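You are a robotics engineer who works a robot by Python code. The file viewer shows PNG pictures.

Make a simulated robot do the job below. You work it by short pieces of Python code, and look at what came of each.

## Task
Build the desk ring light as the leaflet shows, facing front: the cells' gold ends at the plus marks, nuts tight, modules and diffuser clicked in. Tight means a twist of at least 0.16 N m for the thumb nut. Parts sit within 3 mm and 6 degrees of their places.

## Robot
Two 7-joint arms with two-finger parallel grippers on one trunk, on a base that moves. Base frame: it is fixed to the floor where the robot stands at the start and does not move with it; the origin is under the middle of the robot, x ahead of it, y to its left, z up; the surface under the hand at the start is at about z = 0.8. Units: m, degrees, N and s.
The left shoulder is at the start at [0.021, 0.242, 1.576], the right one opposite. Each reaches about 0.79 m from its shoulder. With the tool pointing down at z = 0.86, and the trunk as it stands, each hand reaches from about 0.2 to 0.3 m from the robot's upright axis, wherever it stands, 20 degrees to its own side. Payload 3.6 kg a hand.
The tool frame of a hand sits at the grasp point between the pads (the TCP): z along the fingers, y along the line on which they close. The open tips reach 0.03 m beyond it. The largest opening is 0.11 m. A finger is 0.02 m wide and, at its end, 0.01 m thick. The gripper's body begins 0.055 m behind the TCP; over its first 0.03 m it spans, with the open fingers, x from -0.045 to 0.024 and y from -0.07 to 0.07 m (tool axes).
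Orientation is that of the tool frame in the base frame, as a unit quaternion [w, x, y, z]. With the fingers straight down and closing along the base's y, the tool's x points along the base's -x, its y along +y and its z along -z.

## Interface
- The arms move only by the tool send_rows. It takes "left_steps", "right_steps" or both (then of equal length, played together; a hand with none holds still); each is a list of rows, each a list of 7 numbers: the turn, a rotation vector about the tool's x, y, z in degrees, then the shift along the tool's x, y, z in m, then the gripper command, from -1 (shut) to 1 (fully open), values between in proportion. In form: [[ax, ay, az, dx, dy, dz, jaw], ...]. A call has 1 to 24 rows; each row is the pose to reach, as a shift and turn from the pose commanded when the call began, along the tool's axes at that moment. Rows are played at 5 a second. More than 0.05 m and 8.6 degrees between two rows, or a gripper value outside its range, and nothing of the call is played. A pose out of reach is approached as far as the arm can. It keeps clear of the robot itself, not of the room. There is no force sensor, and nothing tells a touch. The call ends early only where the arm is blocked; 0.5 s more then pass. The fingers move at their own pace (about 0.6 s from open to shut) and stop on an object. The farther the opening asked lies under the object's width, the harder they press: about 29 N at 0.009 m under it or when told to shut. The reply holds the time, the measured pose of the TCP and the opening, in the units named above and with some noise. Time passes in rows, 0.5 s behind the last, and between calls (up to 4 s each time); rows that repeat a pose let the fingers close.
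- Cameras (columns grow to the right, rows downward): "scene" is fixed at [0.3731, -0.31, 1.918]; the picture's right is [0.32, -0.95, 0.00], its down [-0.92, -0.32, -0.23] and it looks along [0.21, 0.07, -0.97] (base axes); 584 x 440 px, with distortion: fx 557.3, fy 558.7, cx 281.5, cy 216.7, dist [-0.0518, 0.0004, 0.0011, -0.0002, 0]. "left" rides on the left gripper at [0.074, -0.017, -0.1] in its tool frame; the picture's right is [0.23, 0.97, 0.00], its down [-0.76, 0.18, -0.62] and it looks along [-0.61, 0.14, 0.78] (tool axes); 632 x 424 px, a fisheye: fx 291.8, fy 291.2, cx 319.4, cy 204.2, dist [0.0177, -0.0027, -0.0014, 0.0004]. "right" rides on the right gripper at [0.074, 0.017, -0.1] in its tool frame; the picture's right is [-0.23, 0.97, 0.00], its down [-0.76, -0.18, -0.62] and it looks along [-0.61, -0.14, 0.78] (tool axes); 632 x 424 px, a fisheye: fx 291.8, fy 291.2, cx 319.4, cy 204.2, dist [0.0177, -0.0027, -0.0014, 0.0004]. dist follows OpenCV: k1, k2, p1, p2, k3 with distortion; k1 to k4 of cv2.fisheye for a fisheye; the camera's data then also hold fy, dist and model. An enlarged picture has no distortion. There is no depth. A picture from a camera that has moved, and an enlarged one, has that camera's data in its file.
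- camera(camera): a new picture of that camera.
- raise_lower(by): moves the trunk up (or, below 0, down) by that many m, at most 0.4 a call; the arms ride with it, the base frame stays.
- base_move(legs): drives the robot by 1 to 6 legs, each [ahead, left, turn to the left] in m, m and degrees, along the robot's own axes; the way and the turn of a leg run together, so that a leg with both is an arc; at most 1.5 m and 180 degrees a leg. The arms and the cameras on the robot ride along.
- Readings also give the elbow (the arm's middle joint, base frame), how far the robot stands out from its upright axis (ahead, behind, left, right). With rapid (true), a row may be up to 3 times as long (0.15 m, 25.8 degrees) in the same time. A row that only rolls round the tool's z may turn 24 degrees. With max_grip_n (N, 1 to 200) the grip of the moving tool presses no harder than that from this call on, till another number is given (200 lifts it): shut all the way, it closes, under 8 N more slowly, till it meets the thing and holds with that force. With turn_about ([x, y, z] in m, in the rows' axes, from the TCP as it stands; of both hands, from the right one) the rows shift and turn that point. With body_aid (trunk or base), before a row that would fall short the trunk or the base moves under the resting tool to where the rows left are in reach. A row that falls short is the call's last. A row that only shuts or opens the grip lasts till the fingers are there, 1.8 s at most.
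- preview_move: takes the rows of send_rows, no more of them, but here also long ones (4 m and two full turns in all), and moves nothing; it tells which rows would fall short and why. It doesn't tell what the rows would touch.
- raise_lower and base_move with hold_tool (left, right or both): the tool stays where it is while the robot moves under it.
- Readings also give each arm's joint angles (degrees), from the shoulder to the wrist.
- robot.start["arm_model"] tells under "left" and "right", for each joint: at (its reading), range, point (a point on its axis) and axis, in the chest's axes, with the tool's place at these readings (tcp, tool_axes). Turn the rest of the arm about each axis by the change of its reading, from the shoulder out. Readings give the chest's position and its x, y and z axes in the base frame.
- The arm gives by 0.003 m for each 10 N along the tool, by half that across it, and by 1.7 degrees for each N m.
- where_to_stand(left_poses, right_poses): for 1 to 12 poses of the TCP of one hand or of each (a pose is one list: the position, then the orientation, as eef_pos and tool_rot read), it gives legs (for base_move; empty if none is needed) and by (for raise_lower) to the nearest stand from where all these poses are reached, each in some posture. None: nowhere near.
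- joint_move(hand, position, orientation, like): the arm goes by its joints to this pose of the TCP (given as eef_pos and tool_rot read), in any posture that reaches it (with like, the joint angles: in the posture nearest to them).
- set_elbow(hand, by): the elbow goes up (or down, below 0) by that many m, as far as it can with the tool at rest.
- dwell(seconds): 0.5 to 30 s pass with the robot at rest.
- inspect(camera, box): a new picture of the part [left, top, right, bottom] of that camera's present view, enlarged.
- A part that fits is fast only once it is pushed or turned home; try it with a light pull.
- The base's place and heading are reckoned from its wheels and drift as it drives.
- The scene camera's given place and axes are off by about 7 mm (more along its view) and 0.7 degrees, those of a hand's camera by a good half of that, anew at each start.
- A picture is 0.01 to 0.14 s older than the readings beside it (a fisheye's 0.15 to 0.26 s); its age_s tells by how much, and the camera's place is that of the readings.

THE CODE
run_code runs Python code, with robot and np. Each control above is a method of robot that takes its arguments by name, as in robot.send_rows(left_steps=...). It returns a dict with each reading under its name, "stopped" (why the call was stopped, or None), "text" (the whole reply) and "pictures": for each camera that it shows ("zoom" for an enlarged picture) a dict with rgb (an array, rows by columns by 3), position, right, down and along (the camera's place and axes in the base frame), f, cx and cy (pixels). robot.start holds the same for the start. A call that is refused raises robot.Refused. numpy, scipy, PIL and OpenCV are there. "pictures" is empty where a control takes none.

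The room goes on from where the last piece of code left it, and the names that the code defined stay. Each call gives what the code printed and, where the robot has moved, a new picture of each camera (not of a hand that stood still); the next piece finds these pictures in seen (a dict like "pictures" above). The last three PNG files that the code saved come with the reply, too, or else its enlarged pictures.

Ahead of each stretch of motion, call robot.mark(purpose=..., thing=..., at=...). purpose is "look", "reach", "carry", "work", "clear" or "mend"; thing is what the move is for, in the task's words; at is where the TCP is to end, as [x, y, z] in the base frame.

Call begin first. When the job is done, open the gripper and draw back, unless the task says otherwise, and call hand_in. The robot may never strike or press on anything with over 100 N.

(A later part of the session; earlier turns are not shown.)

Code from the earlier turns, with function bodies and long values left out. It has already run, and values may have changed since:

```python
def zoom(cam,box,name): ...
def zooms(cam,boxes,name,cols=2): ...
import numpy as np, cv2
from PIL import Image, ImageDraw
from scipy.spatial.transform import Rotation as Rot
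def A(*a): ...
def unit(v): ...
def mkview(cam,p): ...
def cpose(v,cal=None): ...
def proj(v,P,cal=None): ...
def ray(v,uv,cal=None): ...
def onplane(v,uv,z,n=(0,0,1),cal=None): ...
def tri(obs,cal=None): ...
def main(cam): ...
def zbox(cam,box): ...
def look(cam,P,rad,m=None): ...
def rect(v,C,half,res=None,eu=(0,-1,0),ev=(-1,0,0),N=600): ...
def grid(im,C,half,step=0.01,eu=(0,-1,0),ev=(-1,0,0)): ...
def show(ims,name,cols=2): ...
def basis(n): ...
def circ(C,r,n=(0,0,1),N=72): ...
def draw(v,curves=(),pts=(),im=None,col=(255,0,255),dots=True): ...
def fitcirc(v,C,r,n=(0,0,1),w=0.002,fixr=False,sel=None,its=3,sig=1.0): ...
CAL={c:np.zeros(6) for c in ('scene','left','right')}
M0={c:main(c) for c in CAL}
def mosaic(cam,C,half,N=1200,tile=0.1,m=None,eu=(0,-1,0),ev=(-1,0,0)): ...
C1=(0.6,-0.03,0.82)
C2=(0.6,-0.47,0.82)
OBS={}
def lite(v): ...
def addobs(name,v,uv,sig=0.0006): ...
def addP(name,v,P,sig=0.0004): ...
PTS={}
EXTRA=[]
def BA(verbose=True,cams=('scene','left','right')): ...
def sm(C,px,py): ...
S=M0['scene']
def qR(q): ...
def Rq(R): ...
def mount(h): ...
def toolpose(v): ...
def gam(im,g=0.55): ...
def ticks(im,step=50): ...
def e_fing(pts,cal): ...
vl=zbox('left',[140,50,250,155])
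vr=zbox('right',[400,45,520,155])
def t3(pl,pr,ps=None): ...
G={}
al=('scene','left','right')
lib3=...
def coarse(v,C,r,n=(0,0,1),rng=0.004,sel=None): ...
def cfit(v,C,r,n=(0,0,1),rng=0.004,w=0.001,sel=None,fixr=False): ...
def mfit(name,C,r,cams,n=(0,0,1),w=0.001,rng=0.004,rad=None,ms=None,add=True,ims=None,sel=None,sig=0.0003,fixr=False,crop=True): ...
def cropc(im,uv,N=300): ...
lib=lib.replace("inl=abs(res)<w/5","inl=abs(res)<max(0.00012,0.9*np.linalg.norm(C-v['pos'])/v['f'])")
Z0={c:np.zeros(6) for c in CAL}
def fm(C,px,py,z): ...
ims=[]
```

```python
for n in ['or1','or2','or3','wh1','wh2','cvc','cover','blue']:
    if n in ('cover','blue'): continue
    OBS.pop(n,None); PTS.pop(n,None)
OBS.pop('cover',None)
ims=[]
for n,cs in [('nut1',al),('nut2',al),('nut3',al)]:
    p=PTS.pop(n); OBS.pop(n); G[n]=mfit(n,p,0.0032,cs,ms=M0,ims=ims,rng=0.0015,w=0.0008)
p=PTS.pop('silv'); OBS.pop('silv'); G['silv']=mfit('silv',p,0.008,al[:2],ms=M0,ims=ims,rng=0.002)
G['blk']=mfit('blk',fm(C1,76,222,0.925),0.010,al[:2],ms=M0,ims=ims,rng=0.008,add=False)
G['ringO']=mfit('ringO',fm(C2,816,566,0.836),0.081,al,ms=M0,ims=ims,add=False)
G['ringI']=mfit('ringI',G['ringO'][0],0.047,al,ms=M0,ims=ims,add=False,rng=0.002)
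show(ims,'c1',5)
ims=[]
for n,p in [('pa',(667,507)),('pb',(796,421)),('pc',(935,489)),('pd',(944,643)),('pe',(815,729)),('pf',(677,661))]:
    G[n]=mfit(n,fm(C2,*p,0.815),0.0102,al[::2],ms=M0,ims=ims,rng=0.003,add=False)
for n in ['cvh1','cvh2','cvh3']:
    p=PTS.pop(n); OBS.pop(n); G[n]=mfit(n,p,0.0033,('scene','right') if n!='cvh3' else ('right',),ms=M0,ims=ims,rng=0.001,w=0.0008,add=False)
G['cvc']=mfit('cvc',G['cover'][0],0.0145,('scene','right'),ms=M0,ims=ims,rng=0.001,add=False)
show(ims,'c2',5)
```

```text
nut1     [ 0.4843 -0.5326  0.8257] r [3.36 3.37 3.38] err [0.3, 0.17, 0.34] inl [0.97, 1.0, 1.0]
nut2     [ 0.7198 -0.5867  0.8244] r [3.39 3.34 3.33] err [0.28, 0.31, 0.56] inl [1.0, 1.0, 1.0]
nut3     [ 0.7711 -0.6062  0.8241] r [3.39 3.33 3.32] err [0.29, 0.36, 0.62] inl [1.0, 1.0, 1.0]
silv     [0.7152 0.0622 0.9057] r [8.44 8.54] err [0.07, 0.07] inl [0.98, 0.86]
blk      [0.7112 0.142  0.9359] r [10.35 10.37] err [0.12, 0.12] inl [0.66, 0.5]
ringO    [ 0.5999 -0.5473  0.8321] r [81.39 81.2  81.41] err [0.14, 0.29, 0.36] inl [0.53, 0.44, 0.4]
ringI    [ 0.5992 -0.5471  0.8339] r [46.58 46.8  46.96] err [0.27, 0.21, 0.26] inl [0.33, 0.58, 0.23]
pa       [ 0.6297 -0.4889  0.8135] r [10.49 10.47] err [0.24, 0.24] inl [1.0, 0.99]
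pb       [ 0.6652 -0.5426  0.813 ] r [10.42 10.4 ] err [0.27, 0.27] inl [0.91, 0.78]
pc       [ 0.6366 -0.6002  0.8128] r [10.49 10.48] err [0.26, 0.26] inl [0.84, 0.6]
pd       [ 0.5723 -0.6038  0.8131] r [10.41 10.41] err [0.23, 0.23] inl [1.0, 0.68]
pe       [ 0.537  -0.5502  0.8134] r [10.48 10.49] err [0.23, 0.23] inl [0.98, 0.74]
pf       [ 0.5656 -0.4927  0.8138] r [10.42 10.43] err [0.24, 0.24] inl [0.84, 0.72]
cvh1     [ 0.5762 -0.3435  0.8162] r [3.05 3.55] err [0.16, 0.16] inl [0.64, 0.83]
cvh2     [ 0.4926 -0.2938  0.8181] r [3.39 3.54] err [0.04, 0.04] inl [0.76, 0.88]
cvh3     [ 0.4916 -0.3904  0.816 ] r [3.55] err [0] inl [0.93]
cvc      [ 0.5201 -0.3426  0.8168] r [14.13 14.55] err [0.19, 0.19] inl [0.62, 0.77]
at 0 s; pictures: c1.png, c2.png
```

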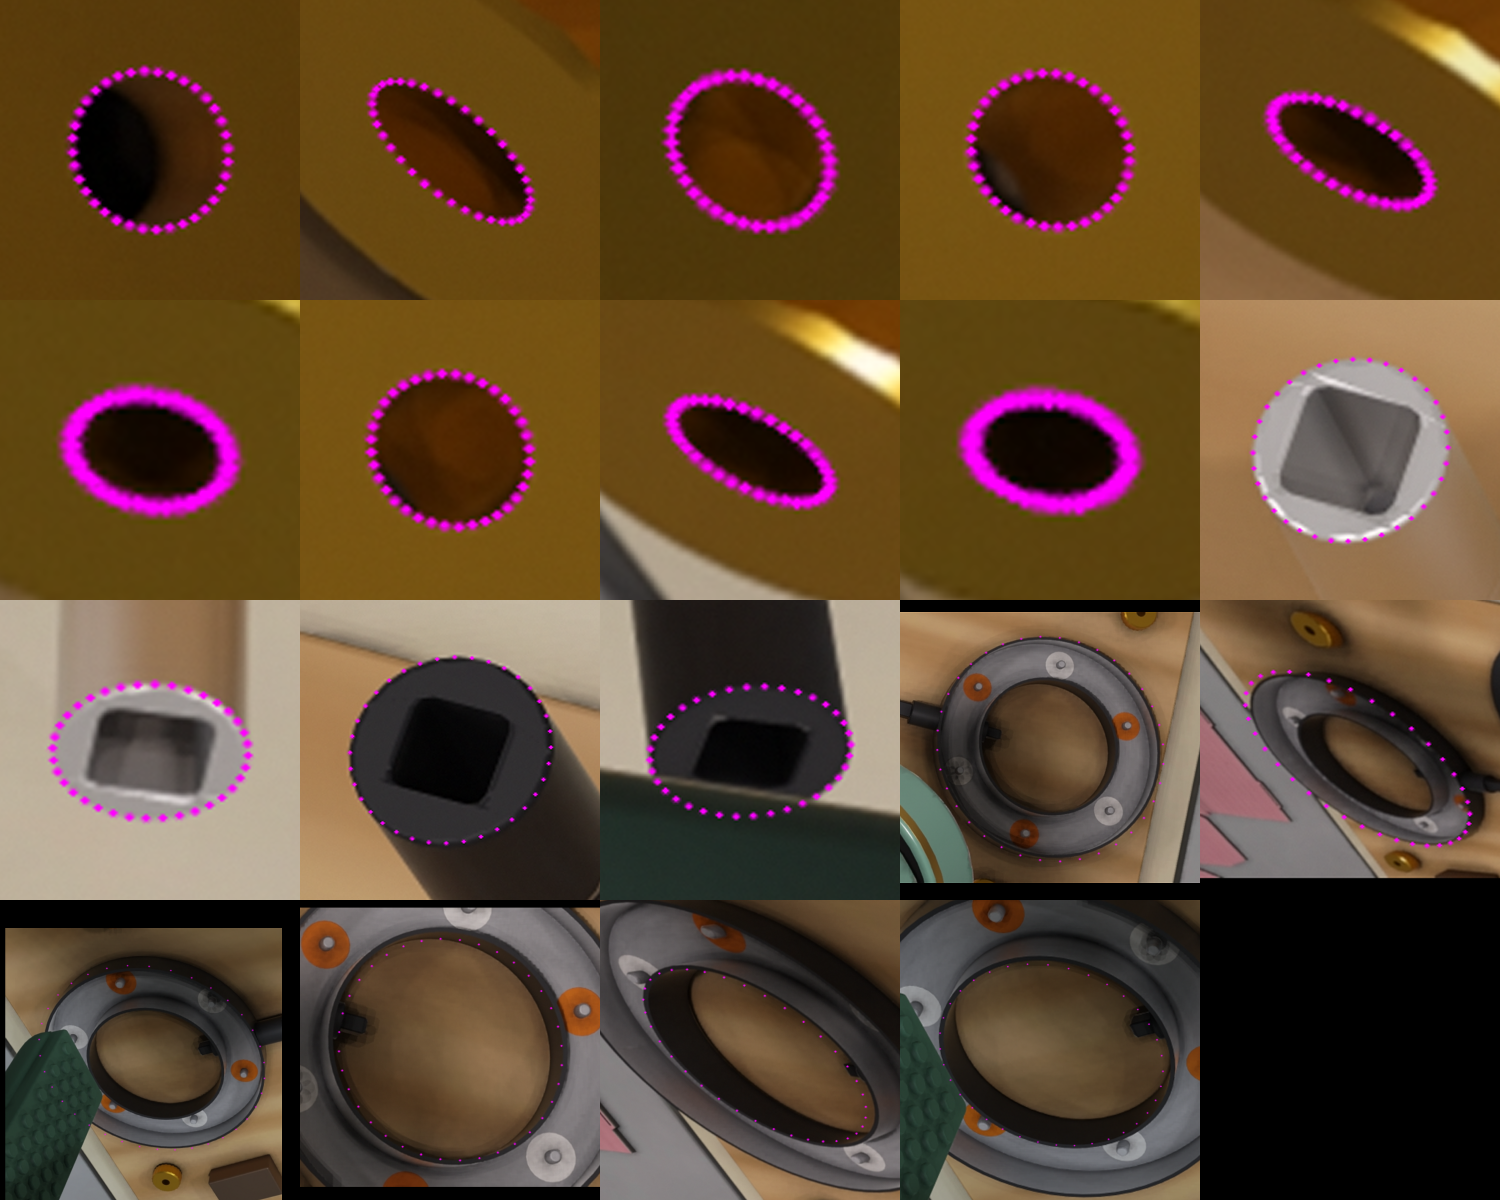

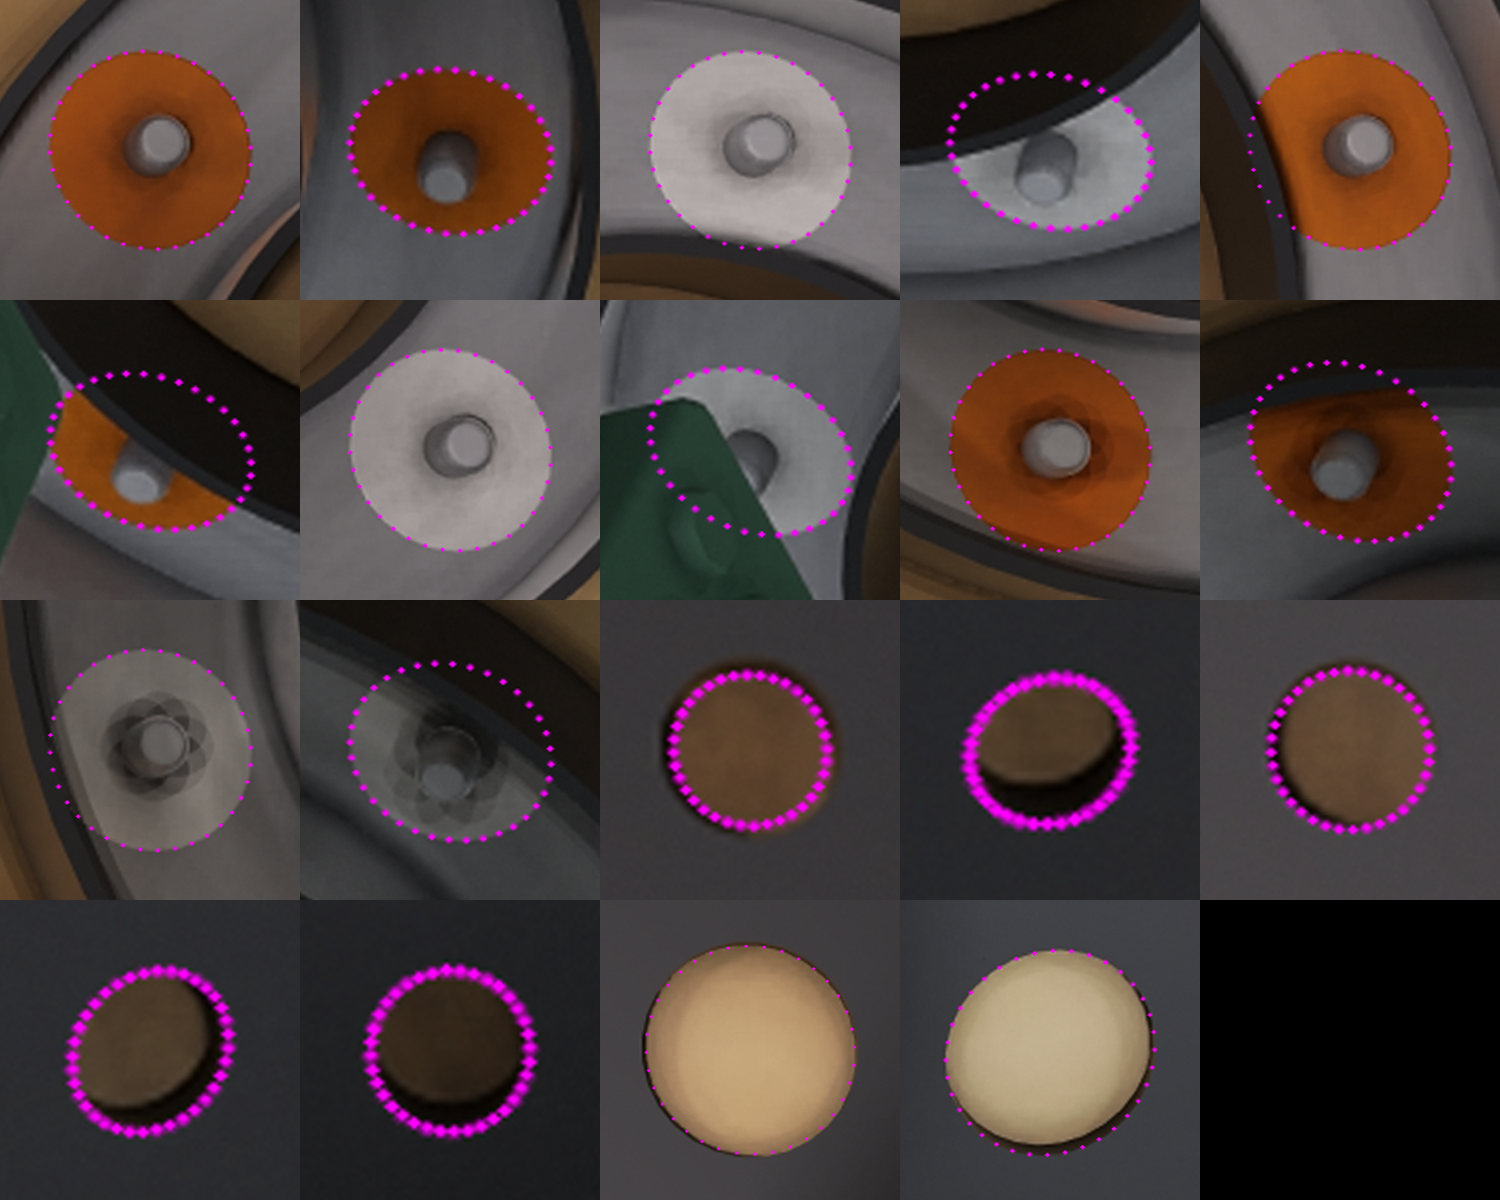

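```python
for n in ['pa','pb','pc','pd','pe','pf']:
    G[n]=mfit(n,G[n][0],0.0105,al[::2],ms=M0,rng=0)
def e_level(pts,cal):
    r=[]
    for grp in (['o1','o2','o3','w1'],['nut1','nut2','nut3'],['pa','pb','pc','pd','pe','pf'],['plusL','plusR']):
        z=A([pts[n][2] for n in grp]); r+=list((z-z.mean())/0.0002)
    return np.array(r)
EXTRA.append(e_level)
BA()
show([np.zeros((8,8,3),np.uint8)],'x')
```

```text
pa       [ 0.6297 -0.4889  0.8135] r [10.49 10.47] err [0.24, 0.24] inl [1.0, 1.0]
pb       [ 0.6652 -0.5426  0.813 ] r [10.42 10.39] err [0.27, 0.27] inl [0.92, 0.72]
pc       [ 0.6366 -0.6002  0.8127] r [10.49 10.5 ] err [0.27, 0.27] inl [0.84, 0.57]
pd       [ 0.5723 -0.6038  0.8131] r [10.41 10.41] err [0.24, 0.24] inl [1.0, 0.68]
pe       [ 0.537  -0.5501  0.8134] r [10.48 10.48] err [0.24, 0.24] inl [0.98, 0.77]
pf       [ 0.5656 -0.4927  0.8138] r [10.43 10.42] err [0.24, 0.24] inl [0.83, 0.7]
scene [-0.2  -0.65  0.47] [ 1.6 -0.   4.7] sd [0.2  0.13 0.08] [2.5 3.5 1.8]
left [-0.08  0.48 -0.03] [3.9 1.3 6.1] sd [0.11 0.07 0.06] [0.2 0.6 1.7]
right [-0.44  0.02 -0.19] [ 2.  -1.  -1.5] sd [0.1  0.11 0.06] [0.4 0.6 1.7]
plusL     [ 0.476  -0.1613  0.8173] sd [1.3 0.7 2.4] s0.1 r0.2 l0.3
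plusR     [ 0.4776 -0.1974  0.8173] sd [1.3 0.7 2.4] s0.4 r0.3 l0.3
fing      [0.0097 0.0559 0.0299] sd [0.1 0.6 0.7] 
boss      [ 0.5227 -0.1772  0.8586] sd [1.2 0.4 2.1] s0.0 l0.0 r0.0
blue      [ 0.6731 -0.3398  0.826 ] sd [1.8 0.7 2.5] s0.0 r0.0
diffO     [ 0.6876 -0.0882  0.8229] sd [1.7 0.6 2.3] s0.1 l0.0
o1        [ 0.4625 -0.0109  0.8217] sd [1.2 0.5 2.3] s0.0 l0.0 r0.0
o2        [0.5633 0.2048 0.8217] sd [1.6 1.1 2.4] s0.1 l0.0
o3        [ 0.7651 -0.3834  0.8217] sd [2.  0.9 2.4] s0.0 r0.0
w1        [0.5536 0.0652 0.8217] sd [1.5 0.6 2.4] s0.1 l0.0 r0.0
nut1      [ 0.4851 -0.5322  0.8262] sd [1.3 1.  2.4] s0.1 l0.0 r0.0
nut2      [ 0.72   -0.5857  0.8261] sd [1.9 1.4 2.4] s0.0 l0.0 r0.0
nut3      [ 0.7709 -0.605   0.8261] sd [2.1 1.5 2.4] s0.0 l0.0 r0.0
silv      [0.7163 0.0624 0.906 ] sd [1.7 0.6 2.1] s0.0 l0.0
pa        [ 0.6298 -0.4882  0.8157] sd [1.7 1.  2.4] s0.0 r0.0
pb        [ 0.665  -0.5415  0.8157] sd [1.8 1.2 2.4] s0.0 r0.0
pc        [ 0.6364 -0.5987  0.8157] sd [1.7 1.4 2.4] s0.1 r0.0
pd        [ 0.5725 -0.6025  0.8157] sd [1.5 1.4 2.4] s0.0 r0.0
pe        [ 0.5373 -0.5491  0.8157] sd [1.4 1.2 2.4] s0.0 r0.0
pf        [ 0.566  -0.492   0.8157] sd [1.5 1.  2.4] s0.0 r0.0
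rms mm 0.11
at 0 s; pictures: x.png
```

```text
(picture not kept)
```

```python
lib3+=r'''
def side(v,C,half,N=400,step=0.005,g=0.7,eu=None):
    """vertical plane through C that faces the camera (or along eu); grid: z in mm, u offset in mm"""
    C=A(C); o=cpose(v)[0]; d=unit((C-o)*A(1,1,0)); eu=np.cross(d,[0,0,1]) if eu is None else A(eu)
    im=gam(rect(v,C,half,eu=eu,ev=(0,0,-1),N=N),g); I=Image.fromarray(im); D=ImageDraw.Draw(I,'RGBA'); k=N/(2*half)
    for z in np.arange(np.ceil((C[2]-half)/step),np.floor((C[2]+half)/step)+1)*step:
        p=(C[2]-z)*k+(N-1)/2; D.line([(0,p),(N,p)],fill=(0,255,255,80)); D.text((2,p+1),'%.0f'%(z*1000),fill=(255,0,255,255))
    for u in np.arange(-int(half/step),int(half/step)+1)*step:
        p=u*k+(N-1)/2; D.line([(p,0),(p,N)],fill=(0,255,255,60)); D.text((p+1,1),'%.0f'%(u*1000),fill=(255,0,255,255))
    return np.array(I)
def wall(cam,C,r,zc,half=0.016,m=None,**k):
    m=m or main(cam); C=A(C[0],C[1],zc); d=unit((C-cpose(m)[0])*A(1,1,0)); P=C-d*r
    return side(look(cam,P,half*1.1,m),P,half,**k)
'''
exec(lib3); open('lib3.py','w').write(lib3)
RC=np.mean([PTS[n] for n in ['pa','pb','pc','pd','pe','pf']],0); print('ring centre',RC)
for n in ['pa','pb','pc','pd','pe','pf']:
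    d=PTS[n]-RC; print(n,np.hypot(*d[:2]),np.degrees(np.arctan2(d[1],d[0])))
CV=A(0.521,-0.3423,0.815)
ims=[wall('right',PTS['o1'],.0095,.82,m=M0['right']),wall('right',PTS['blue'],.021,.82,m=M0['right']),wall('left',PTS['nut1'],.012,.82,m=M0['left']),wall('right',PTS['diffO'],.08,.82,m=M0['right']),
wall('left',PTS['diffO'],-.048,.82,m=M0['left']),wall('left',CV,.075,.82,m=M0['left']),wall('left',RC,.082,.825,0.02,m=M0['left']),wall('left',RC,-.046,.825,0.02,m=M0['left']),
wall('left',RC,-.0805,.825,0.02,m=M0['left']),wall('right',PTS['boss'],.075,.825,0.02,m=M0['right']),wall('right',PTS['boss'],.014,.84,0.025,m=M0['right']),wall('left',PTS['pa'],.003,.82,m=M0['left'])]
show(ims,'c1',4)
```

```text
ring centre [ 0.6012 -0.5453  0.8157]
pa 0.0639278057134936 63.349851408087225
pb 0.06397709696981468 3.435209239419345
pc 0.06395988126371999 -56.60664816888456
pd 0.06392193594493122 -116.67490657933422
pe 0.06396586649404437 -176.59368110904822
pf 0.06391068638213837 123.40871936866779
at 0 s; pictures: c1.png
```

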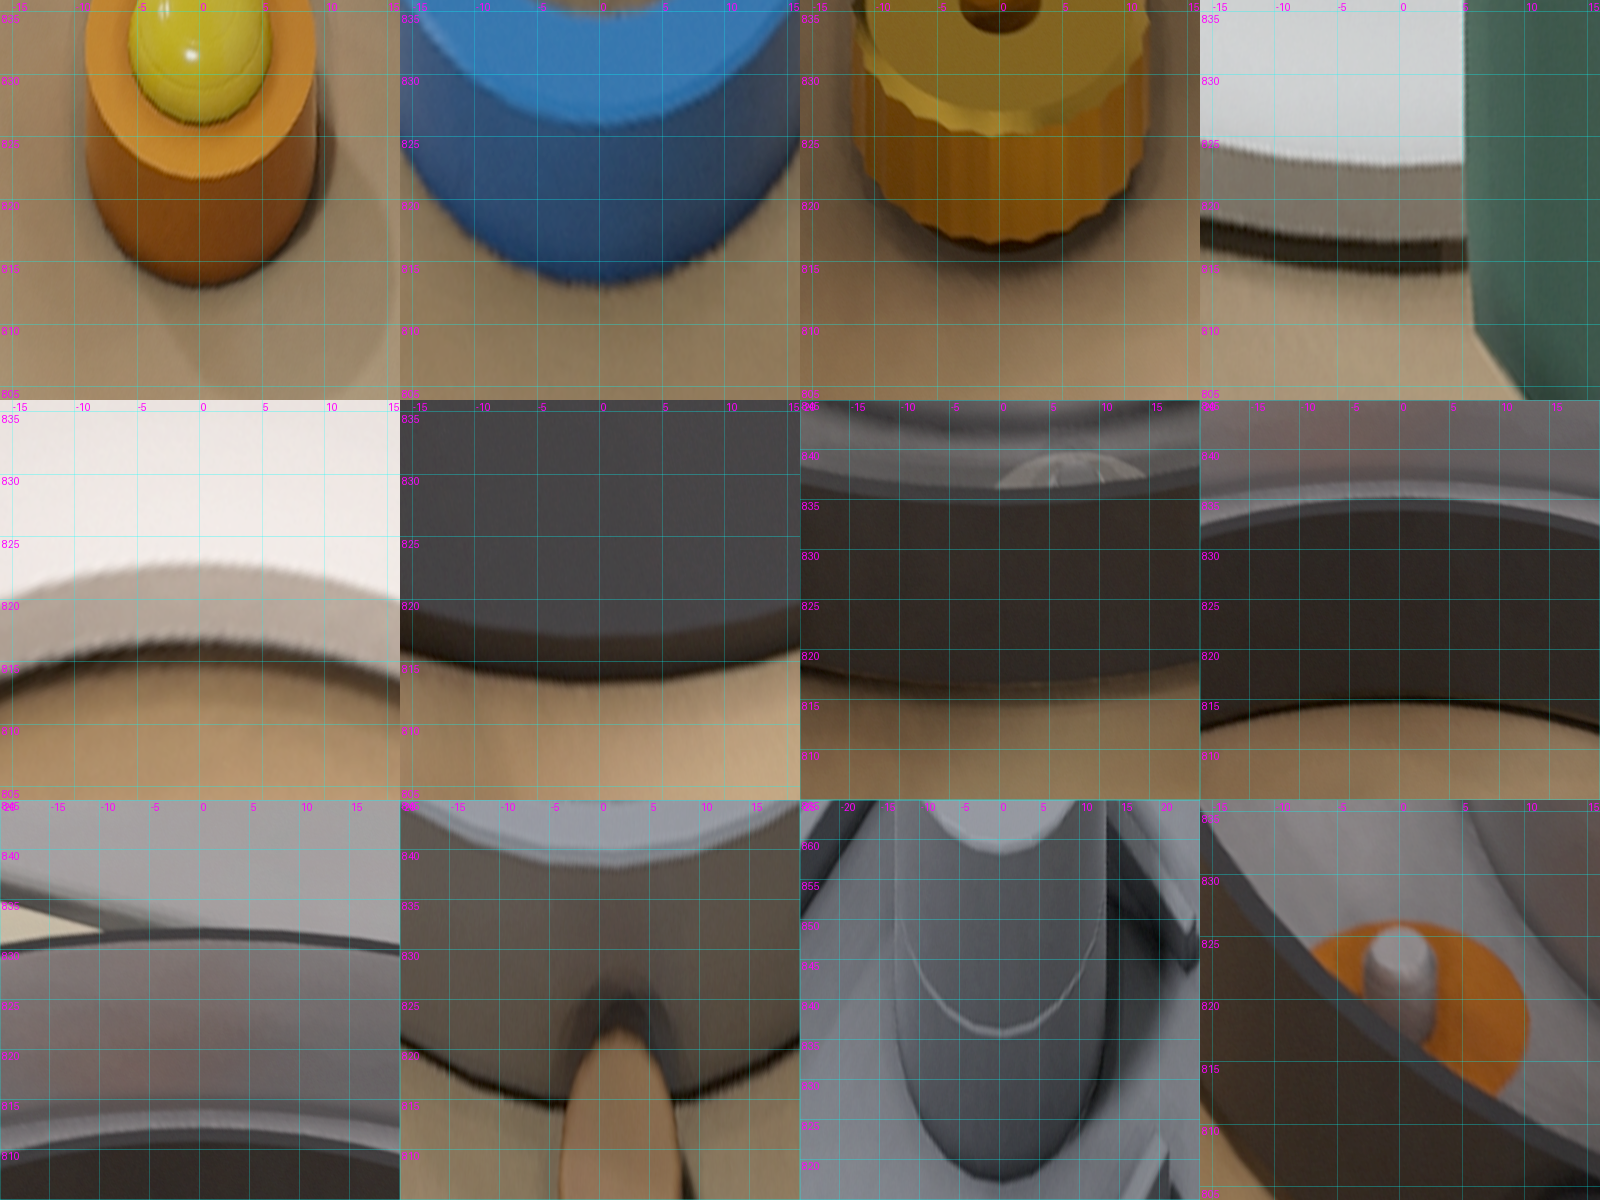

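```python
ims=[]
G['ringO']=mfit('ringO',(RC[0],RC[1],0.833),0.083,al,ms=M0,add=False,rng=0,w=0.0012)
G['ringI']=mfit('ringI',(RC[0],RC[1],0.833),0.0472,al,ms=M0,add=False,rng=0,w=0.001)
for P,r in [((0.597,-0.445,0.823),0.03),((0.6,-0.505,0.823),0.02)]:
    for c in al: ims.append(ticks(gam(look(c,P,r,M0[c])['rgb'],0.5))[:530,:530])
show(ims,'c1',3)
ims=[]
for P,r,cs in [((0.732,-0.29,0.83),0.04,al[::2]),((0.738,-0.52,0.825),0.04,al[::2])]:
    for c in cs: ims.append(ticks(gam(look(c,P,r,M0[c])['rgb'],0.7)))
show(ims,'c2',2)
```

```text
ringO    [ 0.6004 -0.5443  0.8337] r [82.53 82.39 82.52] err [0.3, 0.45, 0.35] inl [0.46, 0.36, 0.43]
ringI    [ 0.6012 -0.5454  0.8327] r [47.97 47.95 47.92] err [0.01, 0.05, 0.04] inl [0.93, 0.85, 0.94]
at 0 s; pictures: c1.png, c2.png
```

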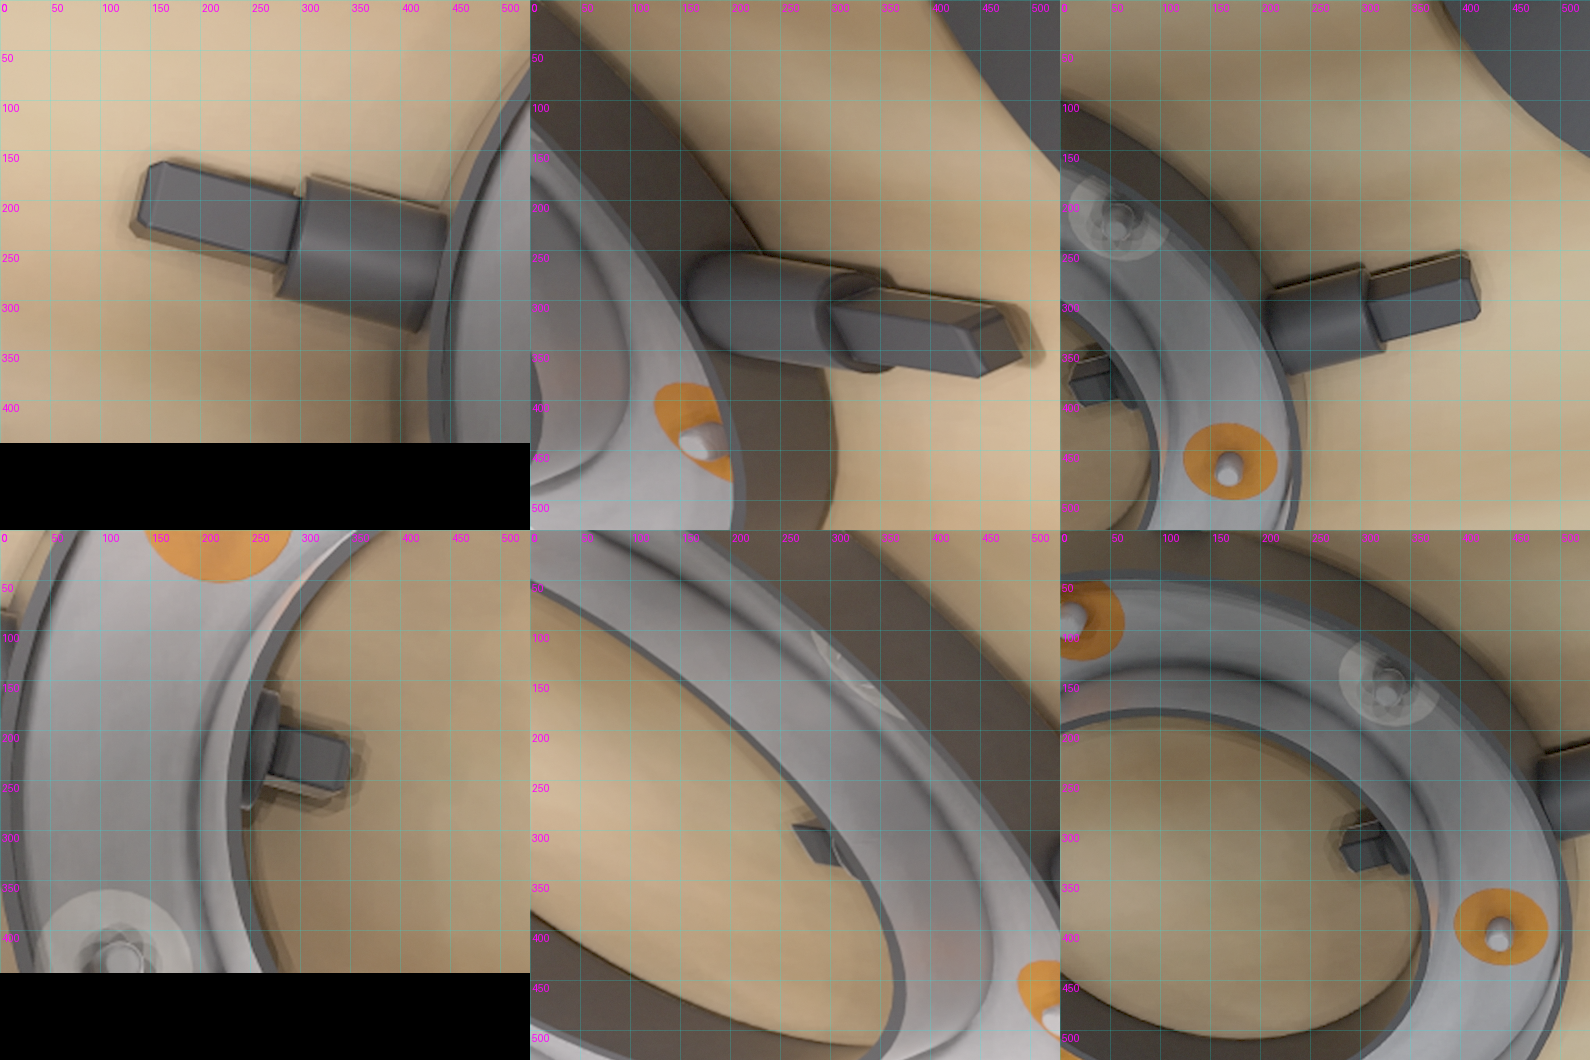

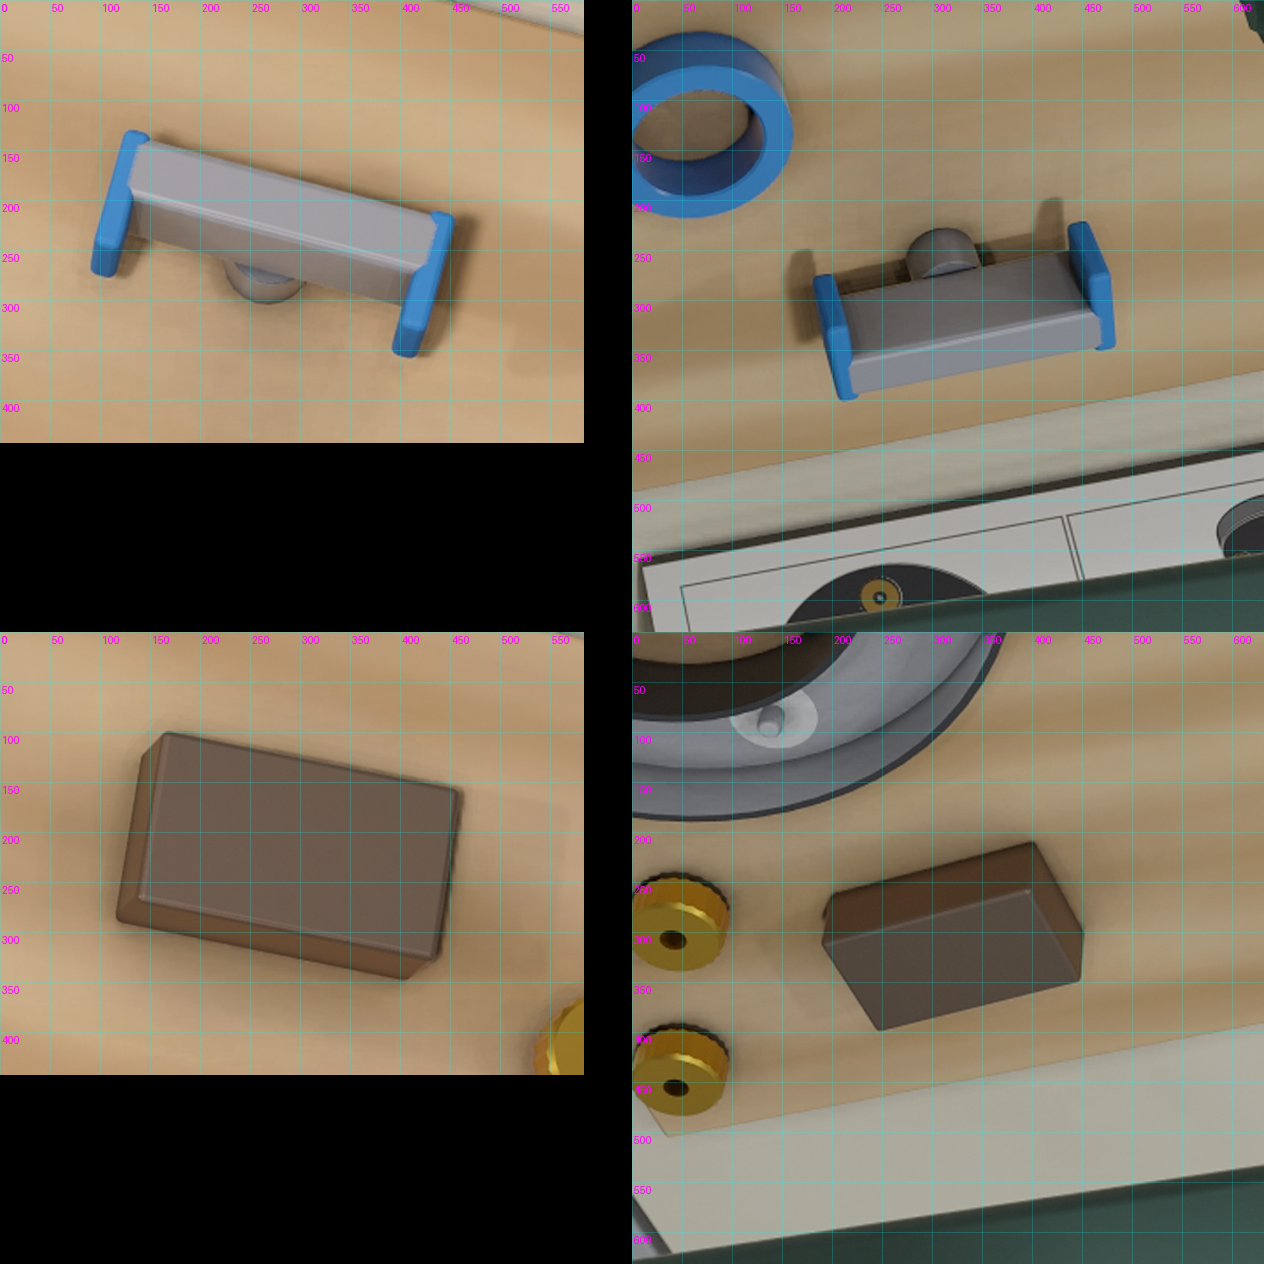

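```python
def LV(P,r,cs): return [look(c,P,r,M0[c]) for c in cs]
vs=LV((0.597,-0.445,0.823),0.03,al)
print('stem tip top far',tri(list(zip(vs,[(163,162),(447,378),(416,318)]))))
print('stem tip top near',tri(list(zip(vs,[(147,225),(428,328),(406,277)]))))
print('stem root top far',tri(list(zip(vs,[(302,197),(322,360),(320,342)]))))
print('stem root top near',tri(list(zip(vs,[(287,262),(300,308),(311,303)]))))
print('stem tip bot near',onplane(vs[1],(456,308),0.816))
vs=LV((0.6,-0.505,0.823),0.02,al)
print('inner peg top near',tri([(vs[0],(338,261)),(vs[2],(280,320))]),'far',tri([(vs[0],(350,213)),(vs[2],(289,342))]))
vs=LV((0.732,-0.29,0.83),0.04,al[::2])
for n,a,b in [('L back',(136,131),(476,348)),('L front',(108,246),(463,274)),('R back',(445,213),(216,399)),('R front',(412,326),(198,323)),('L front bot',(103,275),(446,223)),('bar front L',(131,190),(461,311)),('bar back L',(146,141),(466,343))]:
    print(n,tri([(vs[0],a),(vs[1],b)]))
print('clamp foot',onplane(vs[0],(266,303),0.813),onplane(vs[1],(310,228),0.813))
vs=LV((0.738,-0.52,0.825),0.04,al[::2])
W=[tri([(vs[0],a),(vs[1],b)])[0] for a,b in [((165,99),(450,350)),((463,157),(247,400)),((438,328),(189,311)),((137,266),(398,257))]]
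print(np.array(W),np.mean(W,0),[np.linalg.norm(W[i]-W[i-1]) for i in range(4)],np.degrees(np.arctan2(*(W[0]-W[1]+W[3]-W[2])[[1,0]])))
B=PTS['boss']
ims=[]
for z in (0.8173,):
    C=A(B[0],B[1],z); show([grid(gam(mosaic('scene',C,0.08,1100,0.08,S),0.8),C,0.08,0.01)],'c1')
C=A(0.53,-0.025,0.822)
show([grid(gam(rect(look(c,C,0.055,M0[c]),C,0.05,N=700),0.8),C,0.05,0.01) for c in al],'c2',2)
```

```text
stem tip top far (array([ 0.5988, -0.4249,  0.8278]), [0.2, 0.07, 0.21])
stem tip top near (array([ 0.5895, -0.425 ,  0.8271]), [0.51, 0.23, 0.59])
stem root top far (array([ 0.6   , -0.4452,  0.8281]), [0.17, 0.16, 0.26])
stem root top near (array([ 0.5906, -0.4452,  0.8278]), [0.46, 0.09, 0.52])
stem tip bot near [ 0.5908 -0.4292  0.816 ]
inner peg top near (array([ 0.5955, -0.5115,  0.8278]), [0.04, 0.04]) far (array([ 0.6024, -0.5119,  0.8261]), [0.27, 0.27])
L back (array([ 0.7335, -0.2581,  0.8479]), [0.08, 0.08])
L front (array([ 0.7115, -0.2601,  0.8471]), [0.2, 0.2])
R back (array([ 0.7363, -0.3158,  0.8478]), [0.05, 0.05])
R front (array([ 0.7153, -0.317 ,  0.8444]), [0.52, 0.52])
L front bot (array([ 0.7111, -0.2598,  0.8301]), [0.19, 0.19])
bar front L (array([ 0.7231, -0.2607,  0.8463]), [0.04, 0.04])
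bar back L (array([ 0.7325, -0.2601,  0.8469]), [0.27, 0.27])
clamp foot [ 0.7209 -0.2896  0.813 ] [ 0.7205 -0.2864  0.813 ]
[[ 0.7521 -0.49    0.8308]
 [ 0.7594 -0.5455  0.8294]
 [ 0.7262 -0.5494  0.8293]
 [ 0.7197 -0.4939  0.8299]] [ 0.7393 -0.5197  0.8298] [np.float64(0.03266955029372241), np.float64(0.05598790892452008), np.float64(0.03340690589281597), np.float64(0.0559054983611707)] 97.05186072322059
at 0 s; pictures: c1.png, c2.png
```

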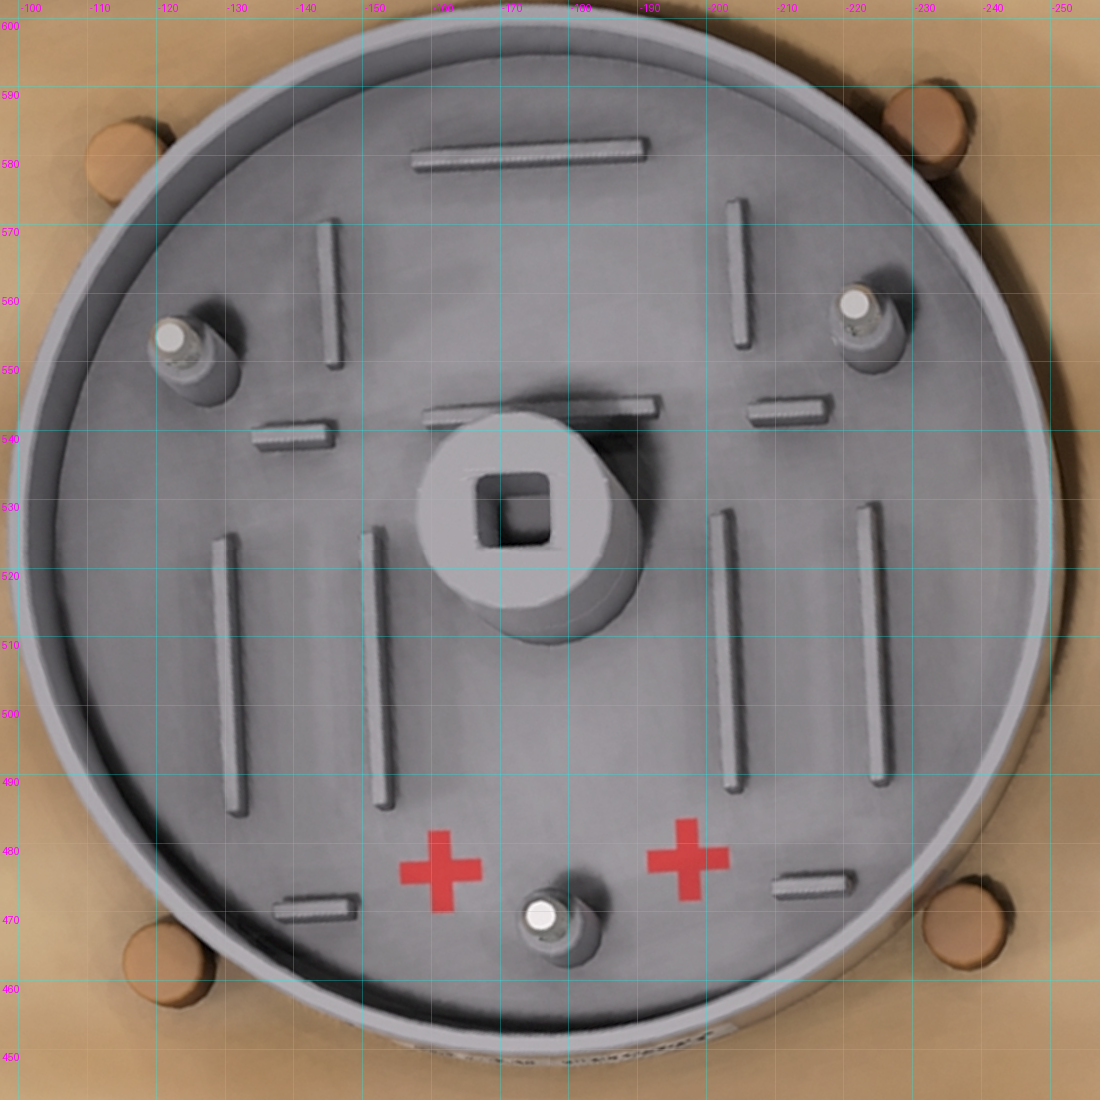

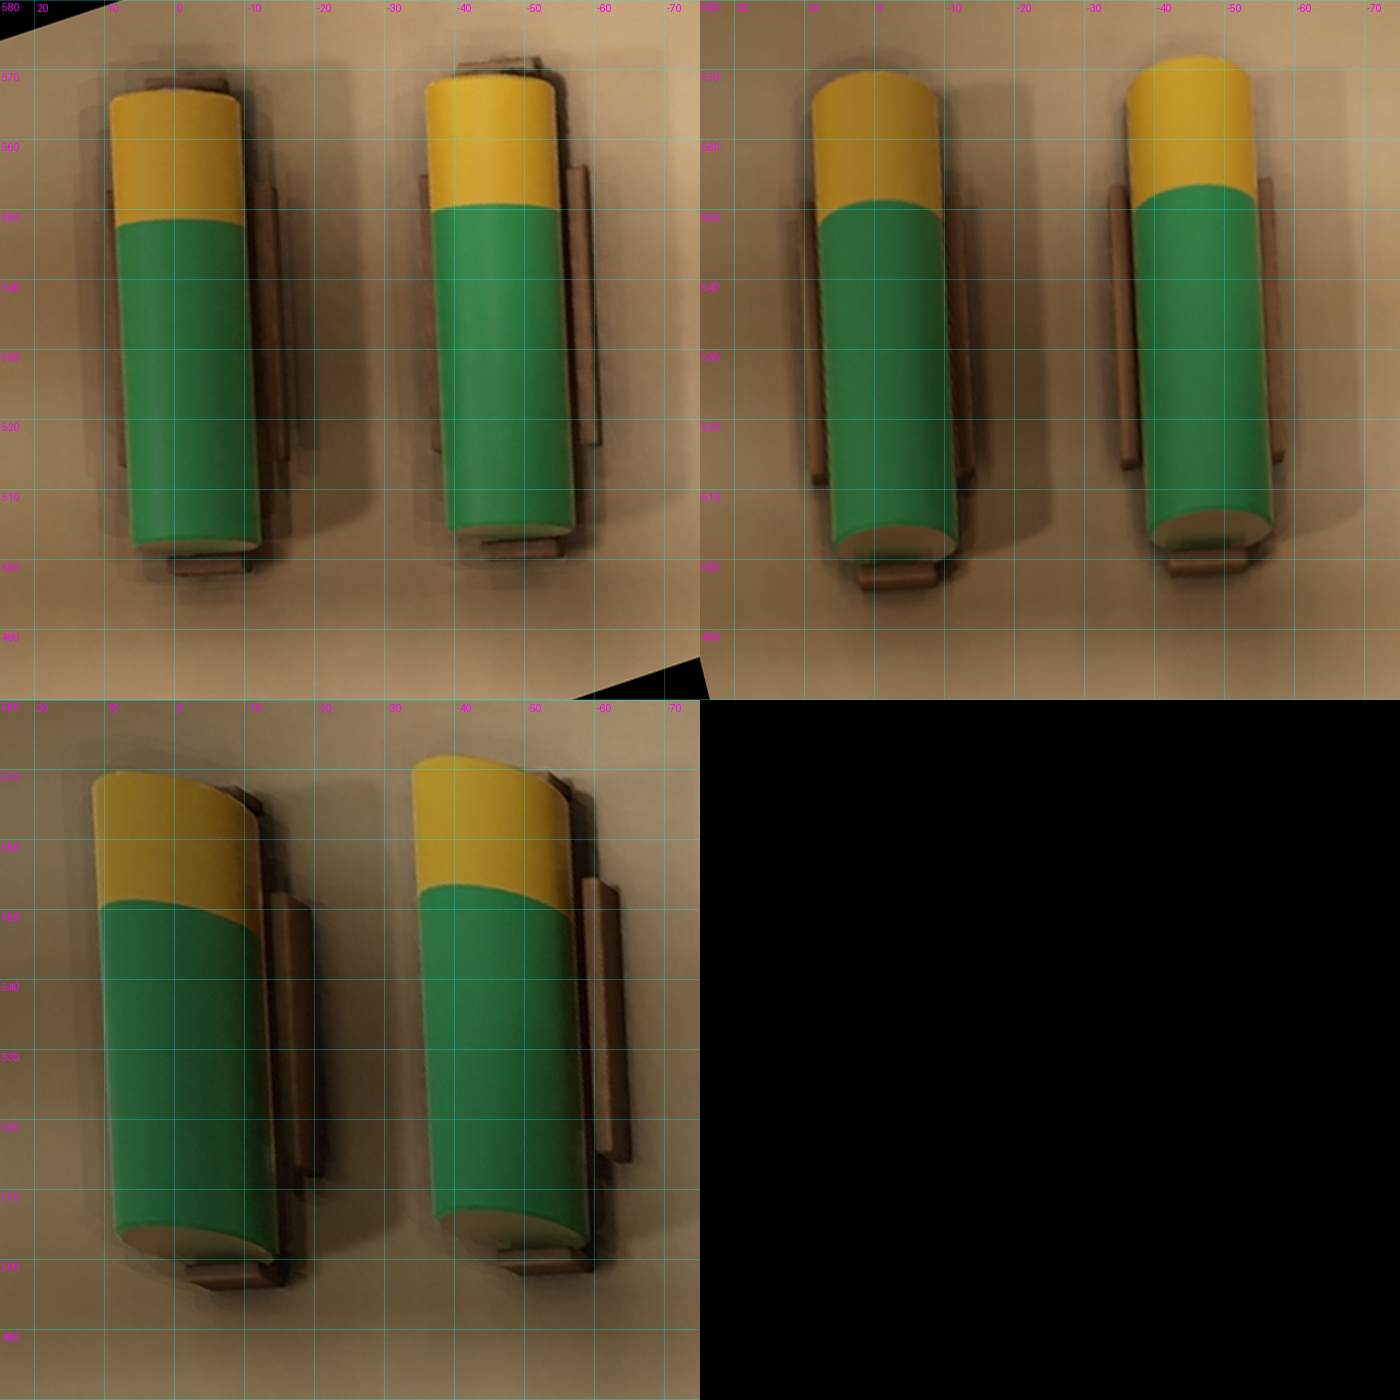

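```python
lib4=r'''
def Rz(a): return Rot.from_euler('z',a,degrees=True).as_matrix()
def Rax(ax,a): return Rot.from_rotvec(unit(ax)*np.radians(a)).as_matrix()
RD=np.diag([-1.,1,-1])
def down(yaw): return Rz(yaw)@RD     # yaw 0: closing along y, camera toward the robot
def frame(z,x):
    z=unit(z); x=A(x); x=unit(x-z*(x@z)); return np.stack([x,np.cross(z,x),z],1)
def P7(p,R): return [float(a) for a in p]+Rq(R)
'''
exec(lib4)
Lp=[P7((.534,0,.849),down(0)),P7((.508,-.214,.853),down(180)),P7((.712,.142,.93),down(0)),P7((.523,-.177,1.06),down(0)),P7((.563,.205,.845),down(0)),P7((.652,-.213,.845),down(0)),P7((.67,-.03,.845),down(0))]
Lh=[P7((.46,-.113,1.129),frame((1,0,0),(0,1,0))),P7((.46,-.21,1.184),frame((1,0,0),(0,-.5,.87))),P7((.46,-.21,1.074),frame((1,0,0),(0,.5,.87)))]
Rp=[P7((.771,-.605,.848),down(0)),P7((.485,-.532,.848),down(0)),P7((.467,-.18,.877),down(0)),P7((.548,-.127,.877),down(0)),P7((.765,-.383,.845),down(0))]
for l,r_ in [(Lp,Rp),(Lp+Lh,Rp),(Lp[:2],Rp[1:4]),(Lh,None),(None,Rp[:1])]:
    k={}
    if l: k['left_poses']=l
    if r_: k['right_poses']=r_
    r=robot.where_to_stand(**k); print(r['text'])
print(robot.start['text'])
```

```text
legs: [[0.075, -0.225, 0.0]]
by: -0.6
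legs: None
by: None
legs: [[0.075, -0.075, 0.0]]
by: -0.6
legs: [[0.0, -0.075, 0.0]]
by: -0.3
legs: [[0.15, -0.225, 0.0], [0.0, 0.0, 15.0]]
by: -0.5
t: 0.0
left_eef_pos: [0.4123, -0.0036, 1.1624]
left_tool_rot: [-0.001, 0.001, 1.0, 0.001]
left_opening: 0.1098
left_joint angles: [28.0, -9.9, -36.3, 74.4, 55.1, -128.4, 84.5]
left_elbow: [0.1839, 0.1702, 1.3156]
right_eef_pos: [0.426, -0.3775, 1.1415]
right_tool_rot: [0.0, 0.0, 1.0, 0.0]
right_opening: 0.1102
right_joint angles: [42.0, 52.7, -63.7, 81.6, 89.5, -86.3, 51.2]
right_elbow: [0.1708, -0.4765, 1.4291]
trunk travel left (down, up): [-0.69, 0.074]
robot x, y, heading: [-0.001, 0.0013, -0.0]
stands out: [0.485, 0.27, 0.303, 0.546]
chest position: [-0.0003, -0.0014, 1.5766]
chest axes: [[1.0, 0.0, -0.0018], [0.0, 1.0, 0.0002], [0.0018, -0.0002, 1.0]]
at 0 s; pictures: scene
```

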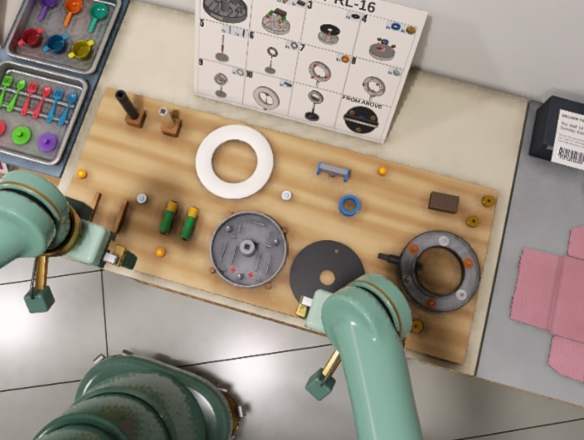

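```python
v=zbox('scene',[20,260,300,440]); vr_=zbox('right',[200,0,632,130]); vl_=zbox('left',[0,0,460,130])
show([ticks(gam(v['rgb'],0.8)),gam(vr_['rgb'],0.8),gam(vl_['rgb'],0.8)],'c1',2)
for z in (0.0,0.1,0.2,0.3): print(z,onplane(S,(130,352),z),onplane(S,(225,385),z),onplane(S,(242,412),z))
print('table edge',onplane(S,(230,322),0.8),onplane(S,(470,375),0.8))
```

```text
0.0 [0.1793 0.1875 0.    ] [ 0.1829 -0.1524  0.    ] [ 0.1204 -0.2343  0.    ]
0.1 [0.1895 0.1614 0.1   ] [ 0.1929 -0.1607  0.1   ] [ 0.1337 -0.2383  0.1   ]
0.2 [0.1997 0.1354 0.2   ] [ 0.2029 -0.169   0.2   ] [ 0.147  -0.2423  0.2   ]
0.3 [0.2099 0.1093 0.3   ] [ 0.2129 -0.1773  0.3   ] [ 0.1603 -0.2463  0.3   ]
table edge [ 0.3788 -0.1876  0.8   ] [ 0.431 -0.662  0.8  ]
at 0 s; pictures: c1.png
```

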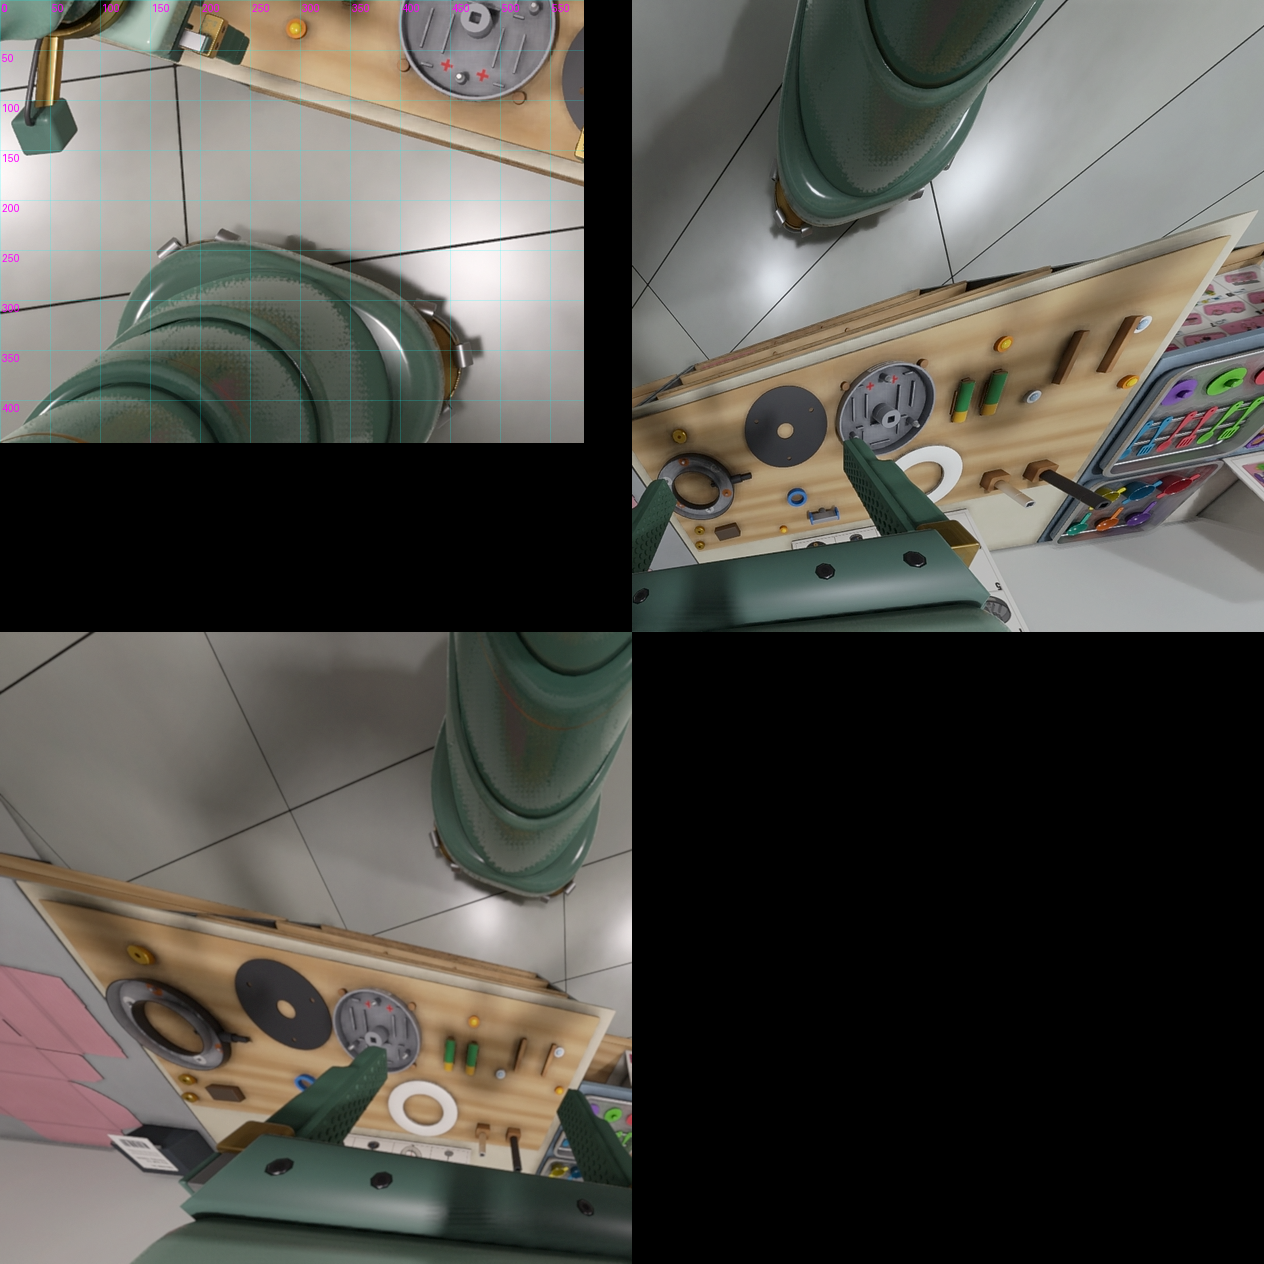

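```python
open('lib4.py','w').write(lib4)
robot.mark(purpose='reach',thing='cells',at=[0.41,0.0,1.01])
r=robot.raise_lower(by=-0.15); print(r['text'])
```

```text
t: 2.4
left_eef_pos: [0.412, -0.0049, 1.0135]
left_tool_rot: [-0.001, 0.001, 1.0, 0.001]
left_opening: 0.1098
left_joint angles: [27.6, -10.1, -36.1, 75.8, 54.8, -129.4, 85.0]
left_elbow: [0.1826, 0.1696, 1.1667]
right_eef_pos: [0.4265, -0.3798, 0.9924]
right_tool_rot: [0.0, 0.0, 1.0, 0.0]
right_opening: 0.1102
right_joint angles: [38.9, 52.4, -58.3, 82.9, 88.1, -88.8, 51.6]
right_elbow: [0.1678, -0.4748, 1.2703]
trunk travel left (down, up): [-0.54, 0.224]
robot x, y, heading: [-0.001, 0.0013, -0.0]
stands out: [0.485, 0.27, 0.304, 0.547]
chest position: [0.0066, 0.0001, 1.4281]
chest axes: [[0.9999, 0.0, -0.0168], [0.0, 1.0, 0.0], [0.0168, 0.0, 0.9999]]
at 2 s; pictures: scene, right, left
```

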